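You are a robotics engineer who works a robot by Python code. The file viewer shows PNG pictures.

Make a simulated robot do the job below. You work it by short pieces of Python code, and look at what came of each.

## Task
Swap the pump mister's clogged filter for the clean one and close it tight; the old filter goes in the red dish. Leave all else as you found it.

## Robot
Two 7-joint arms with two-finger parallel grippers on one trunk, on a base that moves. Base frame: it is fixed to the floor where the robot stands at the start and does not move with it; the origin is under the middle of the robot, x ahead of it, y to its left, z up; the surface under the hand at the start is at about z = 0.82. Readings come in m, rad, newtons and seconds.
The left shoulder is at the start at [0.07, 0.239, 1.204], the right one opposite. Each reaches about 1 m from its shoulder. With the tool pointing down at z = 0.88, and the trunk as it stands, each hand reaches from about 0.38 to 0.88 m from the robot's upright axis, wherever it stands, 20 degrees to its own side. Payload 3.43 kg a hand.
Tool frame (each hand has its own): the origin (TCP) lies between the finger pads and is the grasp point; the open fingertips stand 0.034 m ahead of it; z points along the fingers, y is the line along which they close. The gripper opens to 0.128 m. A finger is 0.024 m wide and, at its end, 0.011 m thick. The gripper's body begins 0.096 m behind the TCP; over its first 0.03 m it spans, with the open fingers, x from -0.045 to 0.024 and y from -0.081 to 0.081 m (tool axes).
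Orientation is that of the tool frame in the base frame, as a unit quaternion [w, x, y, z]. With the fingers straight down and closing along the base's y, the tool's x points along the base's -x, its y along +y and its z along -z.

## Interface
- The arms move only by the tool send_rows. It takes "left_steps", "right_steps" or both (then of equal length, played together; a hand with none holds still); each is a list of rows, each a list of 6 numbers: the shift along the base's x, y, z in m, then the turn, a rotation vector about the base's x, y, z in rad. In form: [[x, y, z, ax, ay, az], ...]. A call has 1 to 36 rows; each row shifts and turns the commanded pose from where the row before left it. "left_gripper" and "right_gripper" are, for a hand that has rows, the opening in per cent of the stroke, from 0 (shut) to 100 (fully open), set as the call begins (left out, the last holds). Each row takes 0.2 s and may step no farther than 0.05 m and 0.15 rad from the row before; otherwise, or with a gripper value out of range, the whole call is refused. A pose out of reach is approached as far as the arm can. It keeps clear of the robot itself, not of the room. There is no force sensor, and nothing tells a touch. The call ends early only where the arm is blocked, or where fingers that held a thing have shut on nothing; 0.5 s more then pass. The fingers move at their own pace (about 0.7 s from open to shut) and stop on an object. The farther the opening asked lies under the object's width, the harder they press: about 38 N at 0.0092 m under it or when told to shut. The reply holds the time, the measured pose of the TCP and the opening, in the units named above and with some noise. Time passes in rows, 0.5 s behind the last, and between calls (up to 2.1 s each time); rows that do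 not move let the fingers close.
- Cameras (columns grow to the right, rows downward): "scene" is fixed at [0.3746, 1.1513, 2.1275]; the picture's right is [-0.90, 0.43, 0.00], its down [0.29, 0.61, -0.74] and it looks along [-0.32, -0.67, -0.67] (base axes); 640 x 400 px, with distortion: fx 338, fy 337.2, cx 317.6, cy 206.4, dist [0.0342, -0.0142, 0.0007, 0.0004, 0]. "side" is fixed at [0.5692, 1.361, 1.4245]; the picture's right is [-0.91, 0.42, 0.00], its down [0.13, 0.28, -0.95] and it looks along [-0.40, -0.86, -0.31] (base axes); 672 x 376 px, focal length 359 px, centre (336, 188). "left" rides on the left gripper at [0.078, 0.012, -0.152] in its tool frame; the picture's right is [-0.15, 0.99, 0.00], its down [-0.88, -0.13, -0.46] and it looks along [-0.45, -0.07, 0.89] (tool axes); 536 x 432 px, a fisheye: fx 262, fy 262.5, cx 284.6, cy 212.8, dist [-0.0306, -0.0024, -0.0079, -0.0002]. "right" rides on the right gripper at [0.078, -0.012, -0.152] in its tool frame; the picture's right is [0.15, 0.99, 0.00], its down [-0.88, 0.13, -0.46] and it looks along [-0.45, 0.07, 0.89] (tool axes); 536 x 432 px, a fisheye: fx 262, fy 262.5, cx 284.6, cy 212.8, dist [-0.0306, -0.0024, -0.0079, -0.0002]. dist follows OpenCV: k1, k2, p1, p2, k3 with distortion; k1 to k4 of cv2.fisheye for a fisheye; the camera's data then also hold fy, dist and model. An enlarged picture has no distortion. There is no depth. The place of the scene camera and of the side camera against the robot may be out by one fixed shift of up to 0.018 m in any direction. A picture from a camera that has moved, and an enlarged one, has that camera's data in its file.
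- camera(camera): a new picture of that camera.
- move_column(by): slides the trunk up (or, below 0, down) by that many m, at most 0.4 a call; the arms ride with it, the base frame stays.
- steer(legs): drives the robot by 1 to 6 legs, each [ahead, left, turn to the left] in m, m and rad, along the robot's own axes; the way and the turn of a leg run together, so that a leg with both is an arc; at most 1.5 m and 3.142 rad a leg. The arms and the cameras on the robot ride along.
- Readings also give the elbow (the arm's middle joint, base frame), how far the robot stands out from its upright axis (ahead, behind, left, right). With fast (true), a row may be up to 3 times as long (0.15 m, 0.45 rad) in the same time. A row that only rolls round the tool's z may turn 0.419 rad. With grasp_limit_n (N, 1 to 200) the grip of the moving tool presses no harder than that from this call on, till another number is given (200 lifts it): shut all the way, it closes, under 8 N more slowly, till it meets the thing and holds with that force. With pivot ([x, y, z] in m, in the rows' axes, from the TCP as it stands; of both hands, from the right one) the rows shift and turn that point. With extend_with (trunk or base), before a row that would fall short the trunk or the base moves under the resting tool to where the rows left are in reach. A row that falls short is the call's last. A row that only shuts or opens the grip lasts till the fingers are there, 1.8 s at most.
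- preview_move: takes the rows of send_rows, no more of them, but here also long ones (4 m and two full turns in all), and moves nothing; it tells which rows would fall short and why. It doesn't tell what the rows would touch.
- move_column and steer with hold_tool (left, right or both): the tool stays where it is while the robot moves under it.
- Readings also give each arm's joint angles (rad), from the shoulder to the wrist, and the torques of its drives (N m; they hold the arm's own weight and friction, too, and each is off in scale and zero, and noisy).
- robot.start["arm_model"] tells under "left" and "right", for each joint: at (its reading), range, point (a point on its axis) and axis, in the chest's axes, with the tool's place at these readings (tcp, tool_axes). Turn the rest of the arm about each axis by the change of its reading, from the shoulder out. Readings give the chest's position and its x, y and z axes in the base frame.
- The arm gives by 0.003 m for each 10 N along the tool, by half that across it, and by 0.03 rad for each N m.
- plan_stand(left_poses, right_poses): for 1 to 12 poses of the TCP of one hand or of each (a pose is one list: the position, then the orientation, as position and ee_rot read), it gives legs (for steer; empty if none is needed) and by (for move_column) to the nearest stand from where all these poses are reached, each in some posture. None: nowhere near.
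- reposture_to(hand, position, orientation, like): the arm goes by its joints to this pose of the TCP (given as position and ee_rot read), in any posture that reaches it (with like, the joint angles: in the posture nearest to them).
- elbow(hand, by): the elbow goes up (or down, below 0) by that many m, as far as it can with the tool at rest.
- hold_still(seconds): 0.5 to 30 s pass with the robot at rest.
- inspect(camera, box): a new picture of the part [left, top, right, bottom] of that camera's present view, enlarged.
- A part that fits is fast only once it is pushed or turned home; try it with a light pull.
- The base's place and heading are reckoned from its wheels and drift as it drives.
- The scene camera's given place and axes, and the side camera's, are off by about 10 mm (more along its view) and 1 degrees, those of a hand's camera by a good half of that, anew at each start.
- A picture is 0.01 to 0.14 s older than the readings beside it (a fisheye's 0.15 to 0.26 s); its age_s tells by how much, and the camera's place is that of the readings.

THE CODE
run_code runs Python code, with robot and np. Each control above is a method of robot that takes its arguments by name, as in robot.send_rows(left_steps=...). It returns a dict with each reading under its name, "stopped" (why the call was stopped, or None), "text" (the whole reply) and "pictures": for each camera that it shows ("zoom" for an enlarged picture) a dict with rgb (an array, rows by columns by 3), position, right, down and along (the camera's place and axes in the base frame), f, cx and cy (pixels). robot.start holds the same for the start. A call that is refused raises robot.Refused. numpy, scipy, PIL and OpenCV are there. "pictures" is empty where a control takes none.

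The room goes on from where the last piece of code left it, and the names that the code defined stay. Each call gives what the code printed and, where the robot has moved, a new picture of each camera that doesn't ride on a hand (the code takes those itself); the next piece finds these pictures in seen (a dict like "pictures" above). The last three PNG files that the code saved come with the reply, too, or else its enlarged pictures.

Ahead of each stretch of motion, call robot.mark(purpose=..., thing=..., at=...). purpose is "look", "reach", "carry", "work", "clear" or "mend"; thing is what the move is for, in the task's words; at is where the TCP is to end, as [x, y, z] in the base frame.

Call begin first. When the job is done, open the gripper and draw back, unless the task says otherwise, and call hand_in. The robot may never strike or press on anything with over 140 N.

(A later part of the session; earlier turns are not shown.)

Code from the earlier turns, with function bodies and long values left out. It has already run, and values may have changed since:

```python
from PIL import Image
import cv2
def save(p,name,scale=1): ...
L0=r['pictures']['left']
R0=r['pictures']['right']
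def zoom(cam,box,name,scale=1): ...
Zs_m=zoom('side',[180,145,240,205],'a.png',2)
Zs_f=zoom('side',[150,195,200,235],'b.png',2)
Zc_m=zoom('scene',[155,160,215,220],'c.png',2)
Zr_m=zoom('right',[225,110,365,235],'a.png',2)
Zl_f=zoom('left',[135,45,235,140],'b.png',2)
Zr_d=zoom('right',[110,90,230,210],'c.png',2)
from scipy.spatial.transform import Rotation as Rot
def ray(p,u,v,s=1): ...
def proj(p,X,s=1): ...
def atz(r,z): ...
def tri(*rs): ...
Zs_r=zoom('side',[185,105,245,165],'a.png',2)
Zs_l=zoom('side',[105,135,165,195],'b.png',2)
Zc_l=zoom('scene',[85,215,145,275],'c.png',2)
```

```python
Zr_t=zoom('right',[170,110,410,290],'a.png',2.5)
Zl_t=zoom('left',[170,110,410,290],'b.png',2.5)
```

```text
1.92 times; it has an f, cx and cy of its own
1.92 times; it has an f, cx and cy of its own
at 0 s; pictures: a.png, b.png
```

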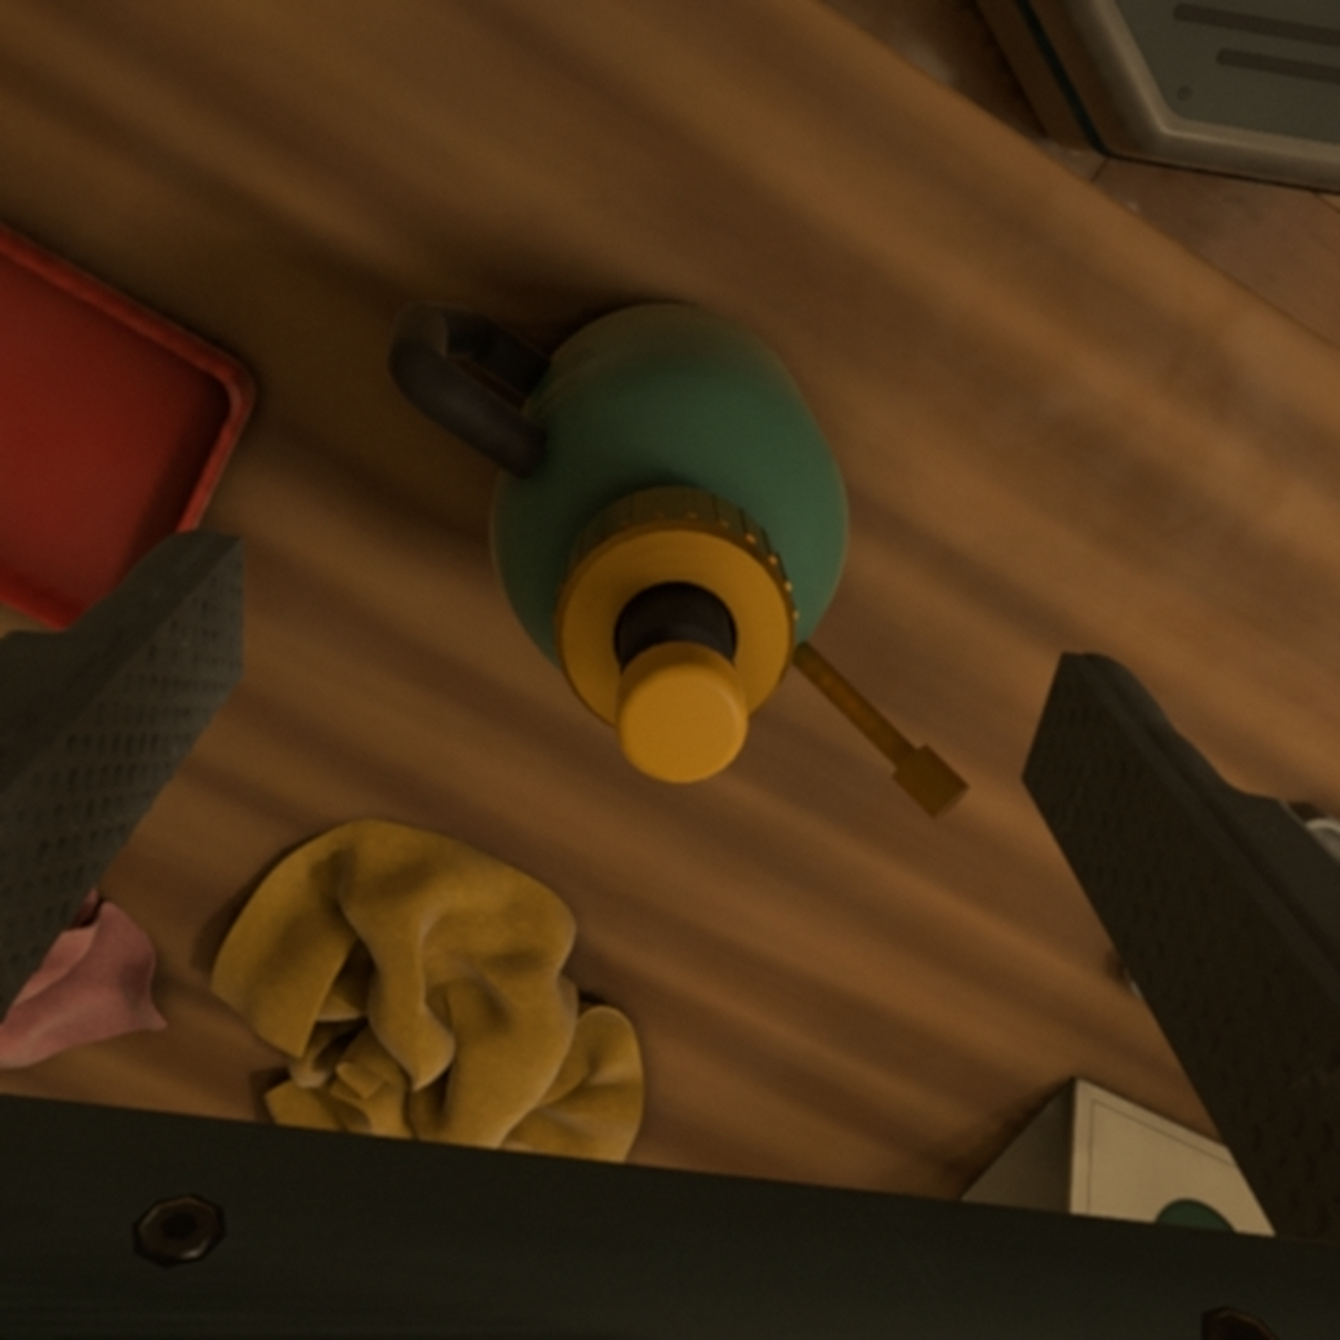

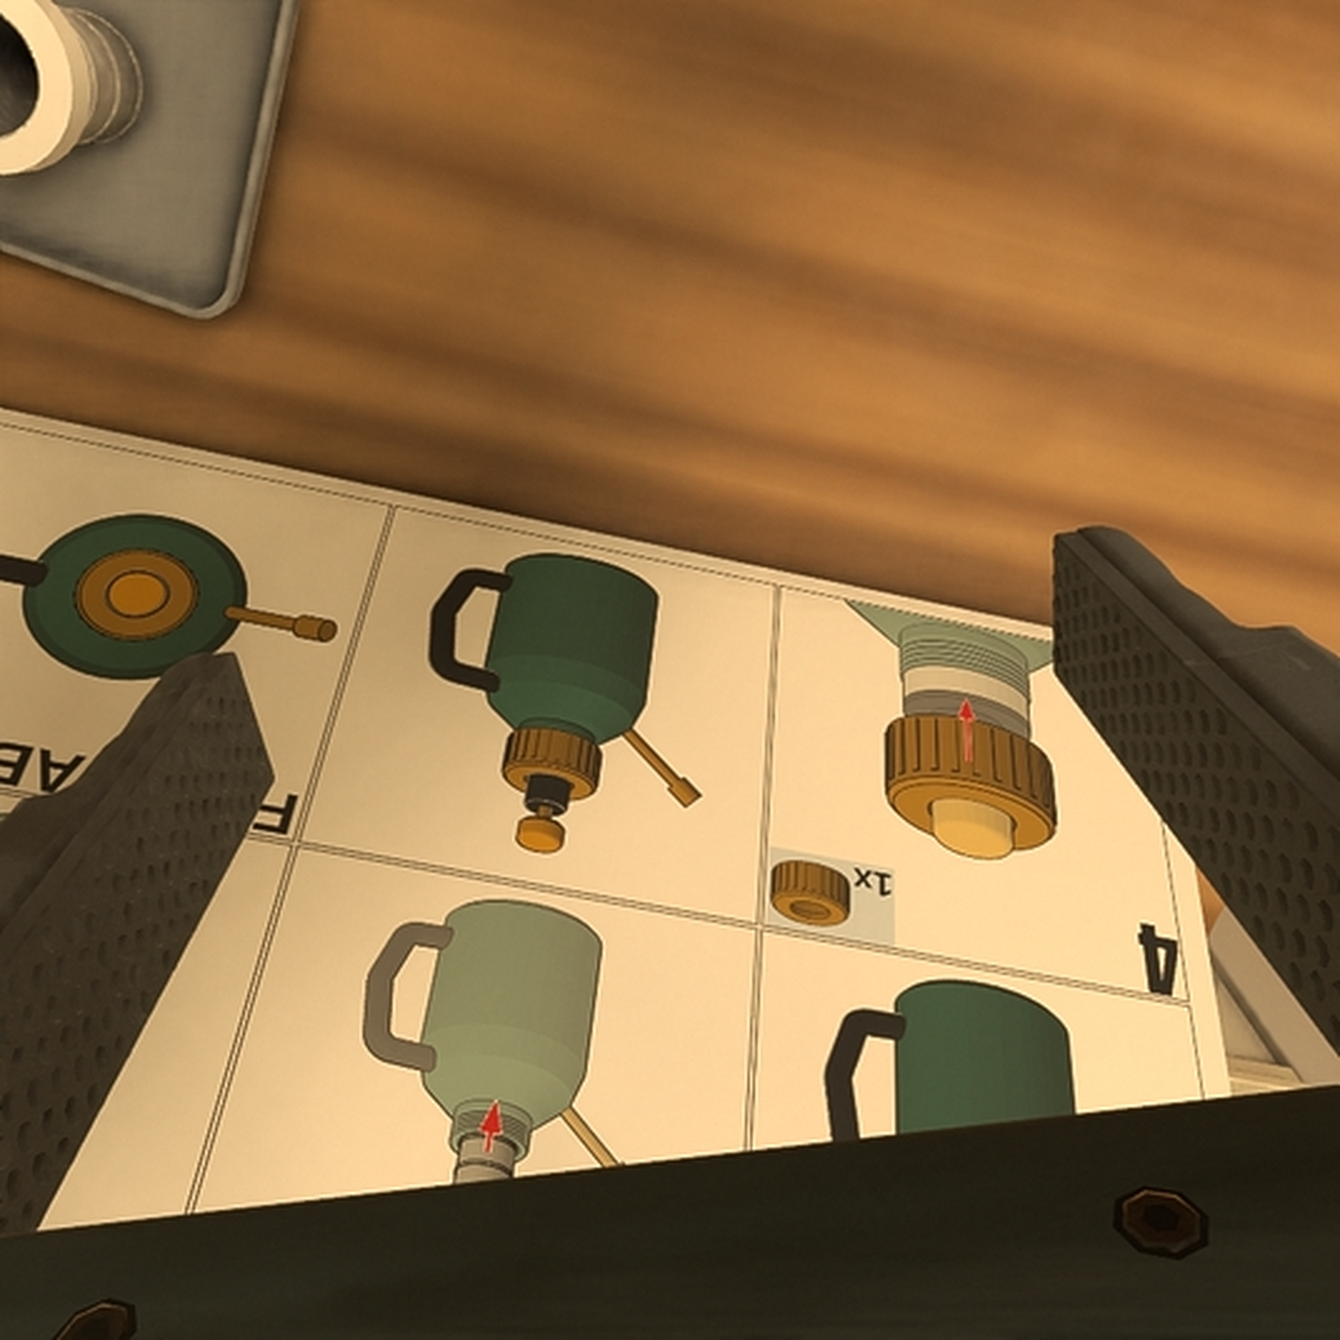

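```python
from scipy.optimize import least_squares
def Rq(q): return Rot.from_quat([q[1],q[2],q[3],q[0]])
def qR(R): q=R.as_quat(); return [float(q[3]),float(q[0]),float(q[1]),float(q[2])]
S=robot.start
def tp(st,h,v): return np.array(st[h+'_position'])+Rq(st[h+'_ee_rot']).apply(v)
for h,Z in (('right',Zr_t),('left',Zl_t)):
    for sy in (-1,1):
        for sx in (1,-1): print(h,sx,sy,proj(Z,tp(S,h,[sx*0.012,sy*0.064,0.034]),2.5))
for h,Z in (('right',Zs_r),('left',Zs_l),('left',Zc_l),('right',Zc_m)):
    for sy in (-0.064,0.075):
        for sx in (1,-1): print(h,sx,sy,proj(Z,tp(S,h,[sx*0.012,sy,0.034]),2))
for h,Z in (('right',Zr_t),('left',Zl_t)):
    Ri=Rq(S[h+'_ee_rot']).inv()
    print(Ri.apply(Z['position']-S[h+'_position']),Ri.apply(Z['right']),Ri.apply(Z['down']),Ri.apply(Z['along']))
print(S['right_ee_rot'],S['right_position'])
```

```text
right 1 -1 [[232.7221 522.9633]]
right -1 -1 [[231.9484 665.3906]]
right 1 1 [[1039.7378  638.1932]]
right -1 1 [[998.0198 768.9131]]
left 1 -1 [[226.3514 648.8895]]
left -1 -1 [[268.3305 779.8915]]
left 1 1 [[1039.3695  534.6436]]
left -1 1 [[1039.7413  677.4548]]
right 1 -0.064 [[697.491  436.3363]]
right -1 -0.064 [[635.5558 440.9601]]
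right 1 0.075 [[744.8663 497.167 ]]
right -1 0.075 [[678.8018 502.4588]]
left 1 -0.064 [[778.811  518.9674]]
left -1 -0.064 [[685.1688 528.8544]]
left 1 0.075 [[754.431  652.0707]]
left -1 0.075 [[650.9983 664.0496]]
left 1 -0.064 [[811.8869 333.8296]]
left -1 -0.064 [[730.3897 357.8227]]
left 1 0.075 [[836.1662 645.7099]]
left -1 0.075 [[749.0891 673.1551]]
right 1 -0.064 [[655.2551  -8.2081]]
right -1 -0.064 [[594.7662   6.0244]]
right 1 0.075 [[713.9228 175.0792]]
right -1 0.075 [[650.4178 190.8803]]
[ 0.0778 -0.0118 -0.1539] [ 0.1487  0.9889 -0.0007] [-0.8803  0.1321 -0.4557] [-0.4504  0.0684  0.8901]
[ 0.079   0.012  -0.1517] [-0.1475  0.9891  0.0019] [-0.8802 -0.1304 -0.4565] [-0.4513 -0.069   0.8898]
[-0.001, 0.001, 1.0, 0.0] [0.3751, -0.4722, 1.1263]
at 0 s; pictures: none, as the robot has not moved
```

```python
def zq(cam,box): return robot.inspect(camera=cam,box=box)['pictures']['zoom']
Zs_c1=zq('side',[50,160,150,220]); Zs_c2=zq('side',[60,205,160,275]); Zc_c=zq('scene',[35,215,145,330])
for p in (Zs_c1,Zs_c2,Zs_m,Zs_f,Zs_r,Zs_l): p['cam']='side'
for p in (Zc_c,Zc_m,Zc_l): p['cam']='scene'
for p in (R0,Zr_m,Zr_d,Zr_t): p['cam']='right'
for p in (L0,Zl_f,Zl_t): p['cam']='left'
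CAMS=['side','scene','left','right']
CORR={c:np.zeros(6) for c in CAMS}
def cor(p,C=None):
    c=(C or CORR)[p['cam']]
    M=np.stack([p['right'],p['down'],p['along']],1)
    u,_,vt=np.linalg.svd(M); M=u@vt
    M2=M@Rot.from_rotvec(c[3:]).as_matrix()
    q=dict(p); q['position']=np.array(p['position'])+M@c[:3]; q['right'],q['down'],q['along']=M2.T
    return q
MOUNT={}
for h,s in (('left',1),('right',-1)):
    M=np.array([[-0.1481*s,0.989,0],[-0.8802,-0.1313*s,-0.4561],[-0.4509,-0.0683*s,0.89]]).T
    u,_,vt=np.linalg.svd(M); MOUNT[h]=(np.array([0.078,0.012*s,-0.152]),u@vt)
def toolpose(p):
    t,M=MOUNT[p['cam']]
    Mc=np.stack([p['right'],p['down'],p['along']],1); R=Rot.from_matrix(Mc@M.T)
    return np.array(p['position'])-R.apply(t),R
def tpp(p,v): P,R=toolpose(p); return P+R.apply(v)
print(toolpose(R0)[0],qR(toolpose(R0)[1]),toolpose(L0)[0],qR(toolpose(L0)[1]))
OBS={'knob':[(Zr_m,520,816,2),(Zs_m,643,97,2),(Zc_m,546,181,2)],
'collar':[(Zr_m,512,686,2),(Zs_m,657,216,2),(Zc_m,578,276,2)],
'nozzle':[(Zr_m,912,928,2),(Zs_m,560,332,2),(Zc_m,508,467,2)],
'filter':[(Zl_f,505,638,2),(Zs_f,667,230,2)],
'cardLR':[(Zr_t,1076,1078,2.5),(L0,323,297,2),(Zc_l,1006,441,2),(Zs_c2,1150,167,2)],
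'tcorner':[(R0,372,35,2),(Zs_m,1186,437,2),(Zc_m,1122,174,2)],
'g23':[(Zl_t,296,845,2.5),(Zc_l,550,548,2),(Zs_c1,862,574,2)],
'g12':[(Zl_t,760,927,2.5),(Zc_c,678,460,2),(Zs_c2,508,160,2)],
'above':[(Zl_t,137,594,2.5),(Zc_l,799,508,2),(Zs_c2,956,104,2)]}
w=0.0115
KN=[(Zr_t,243,537,2.5,tpp(R0,[w,-.064,.034])),(Zr_t,243,675,2.5,tpp(R0,[-w,-.064,.034])),(Zr_t,1062,654,2.5,tpp(R0,[w,.064,.034])),(Zr_t,1022,778,2.5,tpp(R0,[-w,.064,.034])),
(Zl_t,233,653,2.5,tpp(L0,[w,-.064,.034])),(Zl_t,274,777,2.5,tpp(L0,[-w,-.064,.034])),(Zl_t,1054,535,2.5,tpp(L0,[w,.064,.034])),(Zl_t,1054,673,2.5,tpp(L0,[-w,.064,.034])),
(Zs_r,676,500,2,tpp(R0,[0,.072,.034])),(Zs_r,599,444,2,tpp(R0,[-.012,-.064,.034])),
(Zs_l,657,647,2,tpp(L0,[0,.072,.034])),(Zs_l,737,513,2,tpp(L0,[.012,-.064,.034])),
(Zc_l,730,633,2,tpp(L0,[0,.072,.034])),(Zc_l,668,331,2,tpp(L0,[-.012,-.064,.034])),(Zc_m,623,150,2,tpp(R0,[0,.072,.034]))]
def bundle(OBS,KN,extra=None,verbose=True):
    names=list(OBS)
    x0=np.concatenate([np.concatenate([CORR[c] for c in CAMS])]+[tri(*[ray(cor(o[0]),*o[1:4]) for o in OBS[n]])[0] for n in names])
    def loc(o):
        p=o[0]; _,d=ray(p,*o[1:4]); M=np.stack([p['right'],p['down'],p['along']],1); u,_,vt=np.linalg.svd(M); M=u@vt
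        return (p['cam'],np.array(p['position']),M,M.T@d)
    LO={n:[loc(o) for o in OBS[n]] for n in names}; LK=[(loc(k),k[4]) for k in KN]
    def res(x,show=False):
        C={c:x[6*i:6*i+6] for i,c in enumerate(CAMS)}; RM={c:Rot.from_rotvec(C[c][3:]).as_matrix() for c in CAMS}
        P={n:x[24+3*i:27+3*i] for i,n in enumerate(names)}
        out=[]
        def e(l,X):
            c,pos,M,d=l; Xc=RM[c].T@(M.T@(X-pos)-C[c][:3]); return np.cross(Xc,d)
        for n in names:
            for l in LO[n]:
                r=e(l,P[n]); out+=list(r/(0.001 if l[0] in('side','scene') else 0.0003+0.0015*np.linalg.norm(P[n]-l[1])))
                if show: print(n,l[0],round(np.linalg.norm(r)*1000,1),end='; ')
        for l,X in LK:
            r=e(l,X); out+=list(r/(0.001 if l[0] in('side','scene') else 0.0005))
            if show: print('K',l[0],round(np.linalg.norm(r)*1000,1),end='; ')
        for c in CAMS:
            out+=list(C[c][:3]/(0.012 if c in('side','scene') else 0.0035))+list(C[c][3:]/(0.012 if c in('side','scene') else 0.007))
        if extra: out+=list(extra(P))
        return np.array(out)
    s=least_squares(res,x0,x_scale=0.01)
    if verbose: res(s.x,True); print()
    for i,c in enumerate(CAMS): CORR[c]=s.x[6*i:6*i+6]; print(c,CORR[c])
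    cov=np.linalg.inv(s.jac.T@s.jac); sd=np.sqrt(np.diag(cov))
    P={n:s.x[24+3*i:27+3*i] for i,n in enumerate(names)}
    for i,n in enumerate(names): print(n,P[n],sd[24+3*i:27+3*i])
    return P
PT=bundle(OBS,KN,lambda P:(P['knob'][:2]-P['collar'][:2])/0.0004)
Image.new('RGB',(8,8)).save('a.png')
```

```text
[ 0.3752 -0.4719  1.1282] [-0.0012494910707825891, 0.000670874076514772, 0.9999989899396439, 9.391341516981673e-05] [ 0.6924 -0.0044  1.0949] [-0.0008637784024256002, -0.0002818755682431956, 0.9999995530273631, 0.00026149208353662884]
knob right 0.1; knob side 0.4; knob scene 0.0; collar right 0.4; collar side 0.3; collar scene 0.3; nozzle right 0.2; nozzle side 0.2; nozzle scene 0.3; filter left 0.0; filter side 0.0; cardLR right 0.6; cardLR left 0.7; cardLR scene 0.6; cardLR side 0.1; tcorner right 1.2; tcorner side 0.6; tcorner scene 0.5; g23 left 0.3; g23 scene 0.6; g23 side 0.3; g12 left 0.1; g12 scene 0.3; g12 side 0.3; above left 0.4; above scene 0.6; above side 0.3; K right 0.3; K right 0.2; K right 0.5; K right 0.2; K left 0.3; K left 0.2; K left 0.1; K left 0.1; K side 0.4; K side 0.9; K side 0.1; K side 0.4; K scene 0.6; K scene 1.3; K scene 1.0; 
side [ 0.0085  0.0069 -0.0015  0.0074  0.0037 -0.0062]
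scene [ 0.0102 -0.0058  0.0014 -0.009   0.0054 -0.0004]
left [-0.0011 -0.0005  0.0017  0.0019 -0.0042  0.    ]
right [-0.0011 -0.0001  0.0011  0.0047 -0.0062  0.0029]
knob [ 0.4071 -0.4603  1.0471] [0.0006 0.0006 0.0009]
collar [ 0.407  -0.4603  0.9991] [0.0006 0.0006 0.001 ]
nozzle [ 0.4524 -0.3765  0.9778] [0.0007 0.001  0.0009]
filter [ 0.582  -0.1528  0.8955] [0.001  0.0017 0.0016]
cardLR [ 0.667  -0.2255  0.8233] [0.001  0.0018 0.0017]
tcorner [ 0.1637 -0.6844  0.8203] [0.0014 0.0025 0.002 ]
g23 [ 0.7814 -0.1151  0.9443] [0.0011 0.0014 0.0016]
g12 [0.8286 0.0096 0.9437] [0.0011 0.0011 0.0014]
above [ 0.7229 -0.1646  0.881 ] [0.001  0.0018 0.0019]
at 0 s; pictures: a.png
```

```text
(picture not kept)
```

```python
AX=np.array([0.407,-0.4603])
def sil(p,u,v,s,ax):
    o,d=ray(cor(p),u,v,s); t=((ax-o[:2])@d[:2])/(d[:2]@d[:2]); X=o+t*d
    return round(float(np.linalg.norm(X[:2]-ax)),4),round(float(X[2]),4)
for n,u,v in [('knobL',607,104),('knobR',683,100),('knobLb',609,131),('blackLt',617,170),('blackRt',686,166),('collLt',579,228),('collRt',737,218),('collLb',584,294),('collRb',742,280),('neckL',602,312),('neckR',728,304),('bodyL',537,425),('bodyR',817,410),('bodyLb',563,655),('bodyRb',836,635)]:
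    print(n,sil(Zs_m,u,v,2,AX))
FX=PT['filter'][:2]
for n,u,v in [('flLt',552,246),('flRt',782,212),('flLb',560,297),('flRb',790,268),('tubeL',596,330),('tubeR',765,305),('botL',623,540),('botR',793,520)]:
    print(n,sil(Zs_f,u,v,2,FX))
c=cor(Zr_m)
for n,u,v,z in [('hole',421,690,.999),('hole',603,690,.999),('knob',425,812,1.044),('knob',617,812,1.044),('col',336,680,.996),('col',688,680,.996),('handle',95,290,.93),('handle2',130,205,.86)]:
    X=atz(ray(c,u,v,2),z); print(n,X,np.linalg.norm(X[:2]-AX),np.degrees(np.arctan2(*(X[:2]-AX)[::-1])))
c=cor(Zr_d)
for u,v in [(425,305),(935,580),(312,692),(745,912)]: print('dish',atz(ray(c,u,v,2),0.842))
print('dish',tri(ray(c,925,590,2),ray(cor(Zc_m),640,365,2)))
c=cor(Zc_m)
for u,v in [(455,188),(712,180),(378,368)]: print('dish sc',atz(ray(c,u,v,2),0.842))
c=cor(R0)
for n,u,v in [('edge',372,35),('edge',600,122),('edge',840,270),('edge',1040,503),('edge r',225,470),('cloth',470,457),('cloth',545,500),('cloth',405,515),('cloth',572,545)]: print(n,atz(ray(c,u,v,2),0.82))
```

```text
knobL (0.0139, 1.0452)
knobR (0.0141, 1.045)
knobLb (0.0142, 1.0345)
blackLt (0.0128, 1.0189)
blackRt (0.0128, 1.0187)
collLt (0.029, 0.9969)
collRt (0.0298, 0.9965)
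collLb (0.0298, 0.9704)
collRb (0.0294, 0.9713)
neckL (0.0239, 0.9625)
neckR (0.0233, 0.9619)
bodyL (0.0524, 0.9191)
bodyR (0.0532, 0.9157)
bodyLb (0.0523, 0.8231)
bodyRb (0.0524, 0.8202)
flLt (0.0229, 0.8955)
flRt (0.0231, 0.8962)
flLb (0.0227, 0.8837)
flRb (0.0232, 0.8832)
tubeL (0.0167, 0.875)
tubeR (0.0173, 0.8754)
botL (0.0172, 0.8258)
botR (0.0171, 0.8245)
hole [ 0.4095 -0.4749  0.999 ] 0.014818016504475824 -80.42820372111808
hole [ 0.4052 -0.4454  0.999 ] 0.01501523666130027 96.84500205529145
knob [ 0.4099 -0.4734  1.044 ] 0.013474583062572 -77.3739564248179
knob [ 0.406  -0.4464  1.044 ] 0.01389176701886863 93.93441692701583
col [ 0.4109 -0.4889  0.996 ] 0.0289122841754671 -82.24240294671966
col [ 0.4026 -0.4314  0.996 ] 0.02923694677403794 98.63398860293229
handle [ 0.3669 -0.5428  0.93  ] 0.09171579504672796 -115.95343080846972
handle2 [ 0.3616 -0.5478  0.86  ] 0.09860748168190647 -117.43646488839362
dish [ 0.3445 -0.7318  0.842 ]
dish [ 0.3953 -0.6019  0.842 ]
dish [ 0.452  -0.7777  0.842 ]
dish [ 0.503  -0.6585  0.842 ]
dish (array([ 0.3984, -0.6045,  0.8423]), [0.0001, 0.0001])
dish sc [ 0.4553 -0.778   0.842 ]
dish sc [ 0.344  -0.7328  0.842 ]
dish sc [ 0.5059 -0.6531  0.842 ]
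edge [ 0.1649 -0.6843  0.82  ]
edge [ 0.2399 -0.4688  0.82  ]
edge [ 0.3234 -0.2192  0.82  ]
edge [0.557 0.34  0.82 ]
edge r [ 0.6493 -0.8705  0.82  ]
cloth [ 0.5771 -0.55    0.82  ]
cloth [ 0.6182 -0.4672  0.82  ]
cloth [ 0.6654 -0.6223  0.82  ]
cloth [ 0.6758 -0.4297  0.82  ]
at 0 s; pictures: none, as the robot has not moved
```

```python
AM=S['arm_model']
def fk(h,q,full=False):
    m=AM[h]; R=np.eye(3); t=np.zeros(3); pts=[]
    for i in range(7):
        a=np.array(m['axis'][i]); a=a/np.linalg.norm(a); p=np.array(m['point'][i])
        pts.append(R@p+t)
        Ri=Rot.from_rotvec(a*(q[i]-m['at'][i])).as_matrix()
        t=R@(p-Ri@p)+t; R=R@Ri
    P=R@np.array(m['tcp'])+t; T=R@np.array(m['tool_axes']).T
    return (P,T,np.array(pts)) if full else (P,T)
def ik(h,P,R,q0,chest=np.array([0.0043,-0.0023,1.2043]),yaw=0):
    Rc=Rot.from_euler('z',yaw); Pc=Rc.inv().apply(P-chest); Tc=(Rc.inv()*R).as_matrix()
    lo,hi=np.array(AM[h]['range']).T
    def f(q):
        p,T=fk(h,q); return np.concatenate([(p-Pc)*10,Rot.from_matrix(T@Tc.T).as_rotvec()*2,0.01*(q-q0)])
    s=least_squares(f,np.clip(q0,lo+.031,hi-.031),bounds=(lo+.03,hi-.03))
    p,T,pts=fk(h,s.x,True)
    return s.x,np.linalg.norm(s.fun[:6]),Rc.apply(pts[3])+chest
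def Rside(hd,pitch):
    hd,pitch=np.radians([hd,pitch]); z=np.array([np.cos(hd)*np.cos(pitch),np.sin(hd)*np.cos(pitch),-np.sin(pitch)])
    x=np.array([0,0,1.])-z*z[2]; x/=np.linalg.norm(x); return Rot.from_matrix(np.stack([x,np.cross(z,x),z],1))
RD=Rq([0,0,1,0])
def Rdown(yaw): return Rot.from_euler('z',yaw)*RD
q0=np.array(S['left_joint angles'])
for yaw in (0,-0.35,-0.6):
  for hd in (-72,-85):
    for pitch in (15,30):
        R=Rside(hd,pitch); P=np.array([*AX,0.872])-R.apply([0,0,0.01])
        for qq in (q0,np.array([0.8,0,-1,1.3,0,0,0])):
            q,e,el=ik('left',P,R,qq,yaw=yaw); print(yaw,hd,pitch,q,round(e,4),el)
R=Rside(-78,20); P=np.array([*AX,0.872])-R.apply([0,0,0.01])
print(robot.plan_stand(left_poses=[list(P)+qR(R)],right_poses=[[*AX,1.0,0,0,1,0],[*AX,1.13,0,0,1,0],[0.425,-0.692,0.91,0,0,1,0],[0.582,-0.153,0.91,0,0,1,0]])['text'])
```

```text
0 -72 15 [ 0.9947 -0.2724 -1.8019  1.5095 -0.2096 -0.63   -1.7983] 0.0002 [0.4055 0.0932 0.9795]
0 -72 15 [ 1.2626 -0.3714 -2.0788  1.5096 -0.3278 -0.7234 -1.2693] 0.0001 [0.4361 0.0572 1.073 ]
0 -72 30 [ 0.772  -0.3211 -1.443   1.5153 -2.8323  0.8953  0.5111] 0.0025 [0.3503 0.073  0.9247]
0 -72 30 [ 1.2685 -0.3714 -1.908   1.5155  0.2661 -0.7167 -1.8345] 0.0003 [0.4376 0.0551 1.0803]
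0 -85 15 [ 0.3505 -0.3714 -0.974   1.4363 -2.4117  0.7558 -0.6048] 0.0003 [0.2221 0.0581 0.8459]
0 -85 15 [ 0.5812 -0.2623 -1.2473  1.4362 -2.4237  0.5494 -0.2257] 0.0004 [0.3025 0.0979 0.8721]
0 -85 30 [ 0.5617 -0.3714 -1.1253  1.4498 -2.5492  0.9636 -0.2082] 0.0003 [0.2899 0.0559 0.8843]
0 -85 30 [ 0.8641 -0.2868 -1.4449  1.4498 -2.4647  0.7383  0.1925] 0.0003 [0.379  0.0868 0.9481]
-0.35 -72 15 [ 0.9219  0.0555 -1.6276  1.7498 -0.2647 -0.841  -1.858 ] 0.0002 [0.467  0.0764 0.9446]
-0.35 -72 15 [ 1.264  -0.034  -2.0207  1.7499 -0.3168 -0.9711 -1.3191] 0.0001 [0.5127 0.0226 1.0634]
-0.35 -72 30 [ 1.0739  0.0078 -1.5818  1.7498 -2.8323  0.9837  1.0159] 0.155 [0.4932 0.0451 1.0012]
-0.35 -72 30 [ 1.6128 -0.2021 -2.2278  1.7657  0.0914 -0.8893 -1.1117] 0.0001 [ 0.5005 -0.0445  1.2036]
-0.35 -85 15 [ 1.1022  0.1031 -1.7757  1.705  -0.2664 -0.5548 -1.6821] 0.0002 [0.5107 0.083  1.0059]
-0.35 -85 15 [ 1.3083  0.0313 -2.0354  1.705  -0.4544 -0.6528 -1.2323] 0.0001 [0.5295 0.0464 1.0805]
-0.35 -85 30 [ 0.3881 -0.2336 -0.751   1.7256 -2.743   1.1509 -0.2621] 0.0002 [0.2754 0.0267 0.8333]
-0.35 -85 30 [ 1.6509 -0.1547 -2.2804  1.7255 -0.1209 -0.6153 -1.0371] 0.0001 [ 0.5122 -0.0265  1.2185]
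-0.6 -72 15 [ 0.8378  0.288  -1.5046  1.9226 -0.3239 -0.9781 -1.8693] 0.0002 [0.5054 0.0569 0.926 ]
-0.6 -72 15 [ 1.1829  0.24   -1.9206  1.9226 -0.3459 -1.1182 -1.413 ] 0.0001 [0.556  0.0002 1.0352]
-0.6 -72 30 [ 1.2357  0.2363 -1.7065  1.9277 -2.8323  1.0981  1.3161] 0.2529 [ 0.5635 -0.0087  1.0621]
-0.6 -72 30 [ 1.5523  0.0899 -2.1806  1.9481  0.0746 -1.0788 -1.1807] 0.0001 [ 0.5555 -0.0721  1.1794]
-0.6 -85 15 [ 1.0297  0.3697 -1.6801  1.891  -0.301  -0.7025 -1.7093] 0.0002 [0.5551 0.0643 0.9906]
-0.6 -85 15 [ 1.2428  0.319  -1.9551  1.891  -0.4275 -0.7952 -1.356 ] 0.0001 [0.5769 0.0266 1.0599]
-0.6 -85 30 [ 1.4234  0.2595 -2.0065  1.9196  0.0552 -0.7871 -1.5351] 0.0002 [ 0.5836 -0.0072  1.1302]
-0.6 -85 30 [ 1.6106  0.1446 -2.2519  1.9196 -0.08   -0.7905 -1.1559] 0.0001 [ 0.569  -0.0512  1.2024]
legs: []
by: 0.0
at 0 s; pictures: scene, side
```

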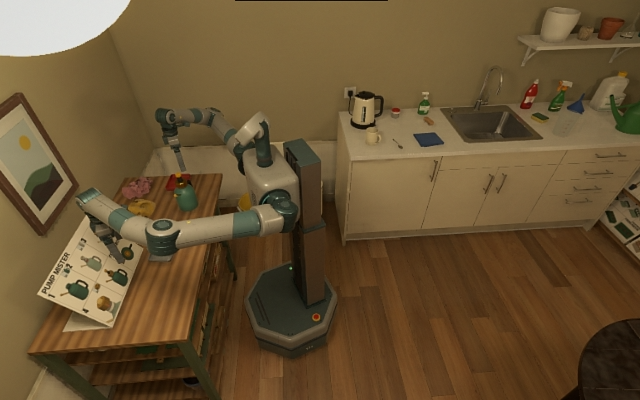

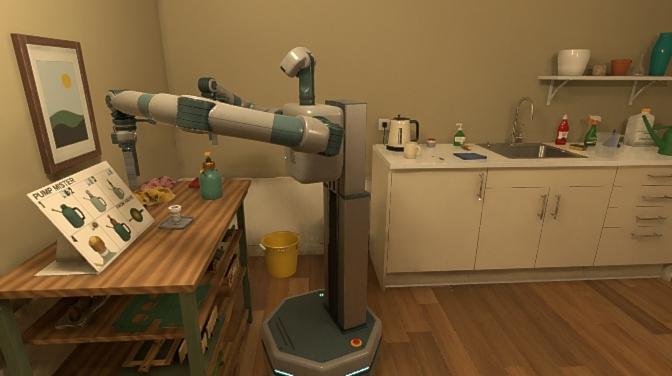

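```python
from scipy.interpolate import PchipInterpolator
from scipy.special import comb
CMD={'left':[np.array([0.693,-0.0043,1.095]),RD],'right':[np.array([0.3751,-0.472,1.1272]),RD]}
def ease(n,k=0.25):
    t=(np.arange(n)+0.5)/n; v=np.minimum(1,np.minimum(t,1-t)/k) if k>0 else np.ones(n); s=np.cumsum(v); return s/s[-1]
def bez(pts,s):
    pts=np.array(pts,float); m=len(pts)-1; t=np.linspace(0,1,400)
    C=sum(comb(m,i)*(t**i*(1-t)**(m-i))[:,None]*pts[i] for i in range(m+1))
    L=np.r_[0,np.cumsum(np.linalg.norm(np.diff(C,axis=0),axis=1))]
    if L[-1]<1e-9: return np.repeat(pts[:1],len(s),0)
    return np.stack([np.interp(s*L[-1],L,C[:,k]) for k in range(3)],1)
def slerp(Ra,Rb,s): v=(Rb*Ra.inv()).as_rotvec(); return [Rot.from_rotvec(v*x)*Ra for x in s]
def rows(h,Ps,Rs):
    P,R=CMD[h]; out=[]
    for p,r in zip(Ps,Rs):
        out.append([float(x) for x in np.r_[p-P,(r*R.inv()).as_rotvec()]]); P,R=p,r
    return out
RL=Rside(-80,18); PLg=np.array([*AX,0.872])-RL.apply([0,0,0.008]); fw=np.array([np.cos(np.radians(-80)),np.sin(np.radians(-80)),0])
PLpre=PLg-fw*0.07+np.array([0,0,0.006])
n=34; s=ease(n,0.15)
PsL=bez([CMD['left'][0],[0.50,-0.12,1.09],PLpre-fw*0.13+[0,0,0.01],PLpre],ease(n,0.3)); RsL=slerp(RD,RL,np.minimum(1,ease(n,0.3)/0.9))
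PsR=bez([CMD['right'][0],[*AX,1.127],[*AX,1.075]],s); YAW0=-4.6
RsR=[Rdown(YAW0*x) for x in ease(n,0.06)]
rl=rows('left',PsL,RsL); rr=rows('right',PsR,RsR)
print(np.abs(np.array(rr)).max(0),np.linalg.norm(np.array(rl)[:,3:],axis=1).max())
pv=robot.preview_move(left_steps=rl,right_steps=rr); print(pv['text']); print(pv.keys())
q=np.array(S['left_joint angles'])
for i,(p,r) in enumerate(zip(PsL,RsL)):
    q,e,el=ik('left',p,r,q)
    if i%3==0: print(p,q,round(e,3),el)
q=np.array(S['right_joint angles'])
for P,y in (([*AX,1.075],0),([*AX,1.007],0),([*AX,1.007],-2),([*AX,1.007],-4.6)):
    q,e,el=ik('right',np.array(P),Rdown(y),q); print(q,e,el)
```

```text
[0.0022 0.0008 0.0024 0.     0.     0.1439] 0.09558787443572021
every row is in reach
dict_keys(['stopped', 'text', 'every row is in reach', 'pictures'])
[ 0.692  -0.0049  1.095 ] [ 1.8113  0.1298 -1.6575  1.143  -1.3261  1.6228 -2.1291] 0.0 [0.4869 0.263  1.3053]
[ 0.6772 -0.0139  1.0942] [ 1.8044  0.1433 -1.6405  1.1833 -1.2929  1.6102 -2.0465] 0.0 [0.4871 0.2687 1.3029]
[ 0.6453 -0.0342  1.0898] [ 1.7832  0.1739 -1.6078  1.2776 -1.229   1.5597 -1.865 ] 0.0 [0.4878 0.2818 1.2948]
[ 0.5981 -0.0667  1.0766] [ 1.7355  0.2203 -1.5722  1.433  -1.1652  1.4259 -1.5922] 0.0 [0.4891 0.3015 1.2755]
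[ 0.5458 -0.1074  1.0523] [ 1.6591  0.2652 -1.558   1.6211 -1.1643  1.1956 -1.2783] 0.0 [0.4901 0.3204 1.2434]
[ 0.4988 -0.1499  1.0211] [ 1.5722  0.2855 -1.5861  1.792  -1.2728  0.9145 -0.9491] 0.0 [0.4902 0.3289 1.2058]
[ 0.458  -0.1949  0.9852] [ 1.4701  0.2662 -1.6476  1.922  -1.5793  0.638  -0.505 ] 0.0 [0.4896 0.3208 1.1609]
[ 0.4241 -0.2438  0.9471] [ 1.1821  0.2081 -1.5472  1.9829 -2.1316  0.6406 -0.0015] 0.0 [0.4649 0.2958 1.045 ]
[ 0.4001 -0.2974  0.9112] [ 0.8372  0.0991 -1.4199  1.9483 -2.5485  0.7093  0.2293] 0.0 [0.3932 0.2492 0.9216]
[ 0.3913 -0.3436  0.8894] [ 0.6591 -0.0094 -1.3689  1.8451 -2.7431  0.6896  0.2916] 0.0 [0.3384 0.2029 0.871 ]
[ 0.392  -0.3737  0.8817] [ 0.6557 -0.0745 -1.3792  1.7524 -2.7543  0.6599  0.2829] 0.0 [0.335  0.175  0.8726]
[ 0.3935 -0.3839  0.8805] [ 0.6587 -0.097  -1.3815  1.7195 -2.7537  0.6496  0.28  ] 0.0 [0.335  0.1655 0.8745]
[ 1.2673  1.43   -0.9096  2.1892 -1.3864  1.8888 -2.3662] 1.1744701871999364e-05 [ 0.1576 -0.66    1.2001]
[ 1.1442  1.4713 -1.0008  2.2267 -1.5105  1.7122 -2.3936] 1.9943287733679455e-05 [ 0.1408 -0.663   1.1936]
[ 1.1522  1.4721 -1.0094  2.2272 -1.5101  1.7109 -0.3934] 0.0001397613574322742 [ 0.1407 -0.663   1.194 ]
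[ 1.1625  1.4722 -1.0206  2.2268 -1.5098  1.7097  2.2066] 0.0001816234096438207 [ 0.1408 -0.663   1.1944]
at 0 s; pictures: scene, side
```

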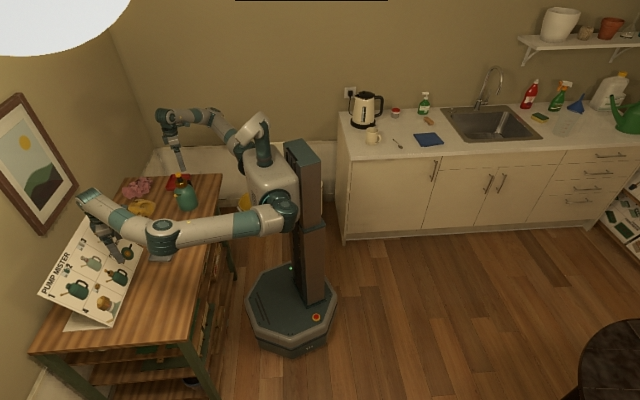

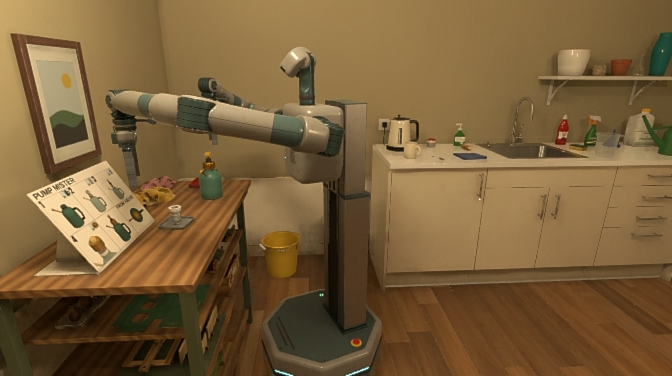

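```python
YAW0=-4.8
n=35
PsL=bez([CMD['left'][0],[0.50,-0.12,1.09],PLpre-fw*0.13+[0,0,0.01],PLpre],ease(n,0.3)); RsL=slerp(RD,RL,np.minimum(1,ease(n,0.3)/0.9))
PsR=bez([CMD['right'][0],[*AX,1.127],[*AX,1.075]],ease(n,0.15)); RsR=[Rdown(YAW0*x) for x in ease(n,0.06)]
rl=rows('left',list(PsL)+[PLg],RsL+[RL]); rr=rows('right',list(PsR)+[np.array([*AX,1.007])],RsR+[RsR[-1]])
pv=robot.preview_move(left_steps=rl,right_steps=rr); print(pv['text'])
LOG=[]
def show(r,hs=('left','right')):
    LOG.append(r)
    print('t',r['time'],'stopped',r['stopped'],'chest',r.get('chest position'))
    for h in hs:
        if h+'_position' in r:
            P=np.array(r[h+'_position']); e=(Rq(r[h+'_ee_rot'])*CMD[h][1].inv()).as_rotvec()
            print(' ',h,P,'err mm',np.round((P-CMD[h][0])*1000,1),'rot',np.round(e,3),'open',r[h+'_opening'],'\n    q',r[h+'_joint angles'],'tau',r[h+'_joint torques'],'elb',r[h+'_elbow'])
def go(left=None,right=None,lg=None,rg=None,quiet=False,**kw):
    a=dict(kw)
    if left is not None: a['left_steps']=rows('left',*left)
    if right is not None: a['right_steps']=rows('right',*right)
    if lg is not None: a['left_gripper']=lg
    if rg is not None: a['right_gripper']=rg
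    r=robot.send_rows(**a)
    for h,x in (('left',left),('right',right)):
        if x is not None: CMD[h]=[np.array(x[0][-1],float),x[1][-1]]
    if r['stopped']: print(r['text'])
    if not quiet or r['stopped']: show(r)
    else: LOG.append(r)
    return r
def pic(cam,box=None,name=None,scale=2):
    p=robot.camera(camera=cam)['pictures'][cam] if box is None else robot.inspect(camera=cam,box=[int(x) for x in box])['pictures']['zoom']
    p['cam']=cam
    if name: save(p,name,scale)
    return p
if pv.get('every row is in reach') is not None:
    robot.mark(purpose='reach',thing='pump mister',at=[float(x) for x in PLg])
    r=go(left=(PsL,RsL),right=(PsR,RsR),rg=66)
    print(r['text'])
    L1=pic('left',None,'a.png'); R1=pic('right',None,'b.png')
```

```text
every row is in reach
t 8.4 stopped None chest [0.0035, -0.0034, 1.2057]
  left [ 0.3921 -0.3823  0.8818] err mm [-1.4  1.6  1.3] rot [ 0.001 -0.     0.001] open 0.128 
    q [0.66, -0.091, -1.384, 1.738, -2.766, 0.656, 0.29] tau [15.91, -7.42, 5.13, 6.34, -0.76, -0.82, -0.21] elb [0.3343, 0.166, 0.8744]
  right [ 0.406  -0.459   1.0755] err mm [-1.   1.3  0.5] rot [0.004 0.004 0.001] open 0.0844 
    q [1.339, 1.436, -0.97, 2.206, -1.368, 1.885, 2.45] tau [11.28, 4.12, 8.43, -0.87, 0.07, 0.07, 0.04] elb [0.1545, -0.6602, 1.2027]
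time: 8.4
left_position: [0.3921, -0.3823, 0.8818]
left_ee_rot: [0.377, 0.62, -0.52, 0.45]
left_opening: 0.128
left_joint angles: [0.66, -0.091, -1.384, 1.738, -2.766, 0.656, 0.29]
left_joint torques: [15.91, -7.42, 5.13, 6.34, -0.76, -0.82, -0.21]
left_elbow: [0.3343, 0.166, 0.8744]
right_position: [0.406, -0.459, 1.0755]
right_ee_rot: [0.0, -0.676, 0.737, 0.003]
right_opening: 0.0844
right_joint angles: [1.339, 1.436, -0.97, 2.206, -1.368, 1.885, 2.45]
right_joint torques: [11.28, 4.12, 8.43, -0.87, 0.07, 0.07, 0.04]
right_elbow: [0.1545, -0.6602, 1.2027]
left joints allow a turn about the tool's z of: [3.491, -0.698]
right joints allow a turn about the tool's z of: [0.524, -5.411]
trunk travel left (down, up): [-0.684, 0.256]
robot x, y, heading: [0.0007, -0.0021, 0.002]
stands out: [0.473, 0.299, 0.301, 0.741]
chest position: [0.0035, -0.0034, 1.2057]
chest axes: [[1.0, 0.0, -0.0027], [0.0, 1.0, 0.0025], [0.0027, -0.0025, 1.0]]
at 8 s; pictures: scene, side, a.png, b.png
```

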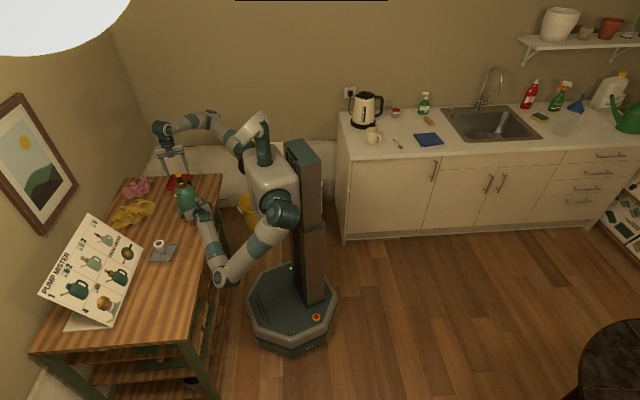

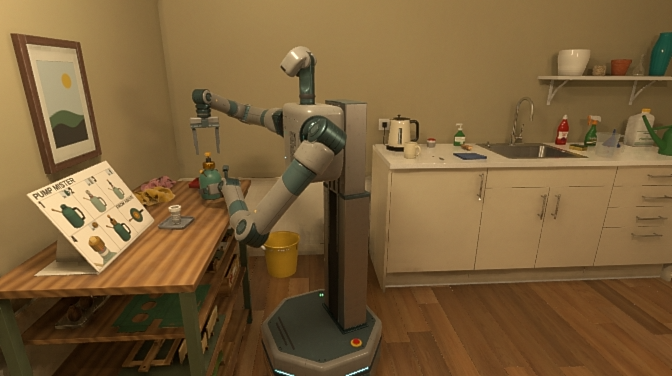

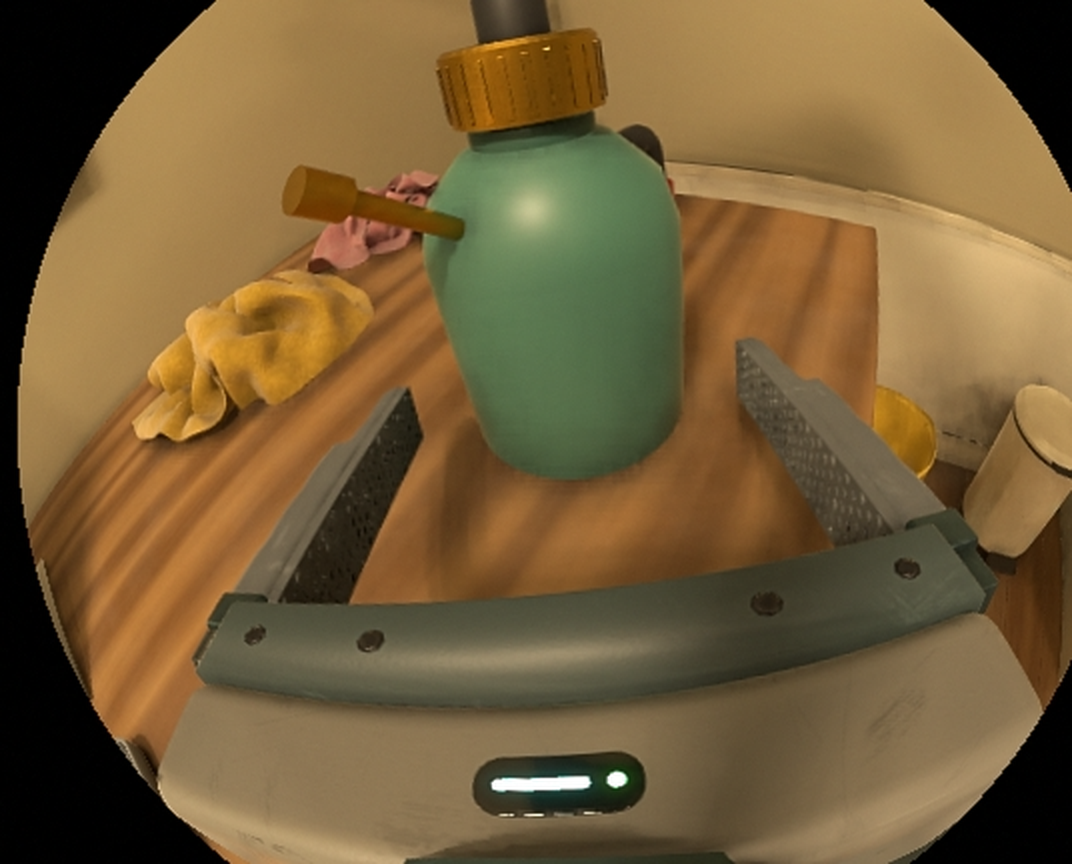

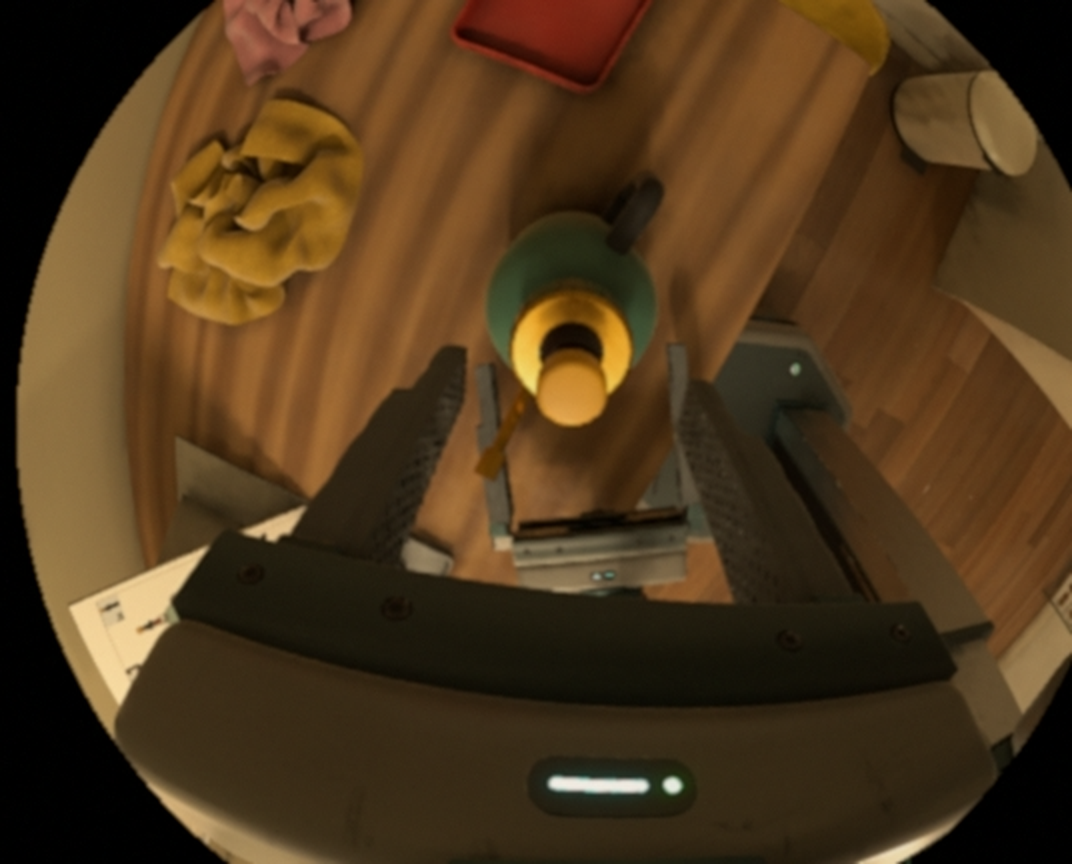

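```python
def circ(c,r,z,n=72):
    a=np.linspace(0,2*np.pi,n,endpoint=False); return np.stack([c[0]+r*np.cos(a),c[1]+r*np.sin(a),np.full(n,z)],1)
def overlay(p,curves,name,s=2,gain=1.0):
    im=cv2.resize(np.clip(p['rgb']*gain,0,255).astype(np.uint8),None,fx=s,fy=s,interpolation=cv2.INTER_CUBIC); c=cor(p)
    for cu in curves:
        for u,v in proj(c,cu,s):
            if abs(u)<5000 and abs(v)<5000: cv2.circle(im,(int(round(u)),int(round(v))),1,(0,255,255),-1)
    Image.fromarray(im).save(name)
def mister(ax): return [circ(ax,.014,1.045),circ(ax,.0293,.997),circ(ax,.0293,.970),circ(ax,.015,.999),circ(ax,.0525,.917),circ(ax,.0525,.822)]
Zl1=pic('left',[190,0,360,130]); overlay(Zl1,mister(AX),'a.png')
Zr1=pic('right',[225,95,345,220]); overlay(Zr1,mister(AX),'b.png')
Zs1=pic('side',[180,140,240,200]); overlay(Zs1,mister(AX)+[np.array([tpp(R1,[sx*.012,sy*.0422,z]) for sx in(1,-1) for sy in(1,-1) for z in(.034,.02,0)])],'c.png')
print(toolpose(R1)[0],toolpose(L1)[0])
```

```text
[ 0.4053 -0.4567  1.0759] [ 0.3928 -0.3816  0.8824]
at 8 s; pictures: a.png, b.png, c.png
```

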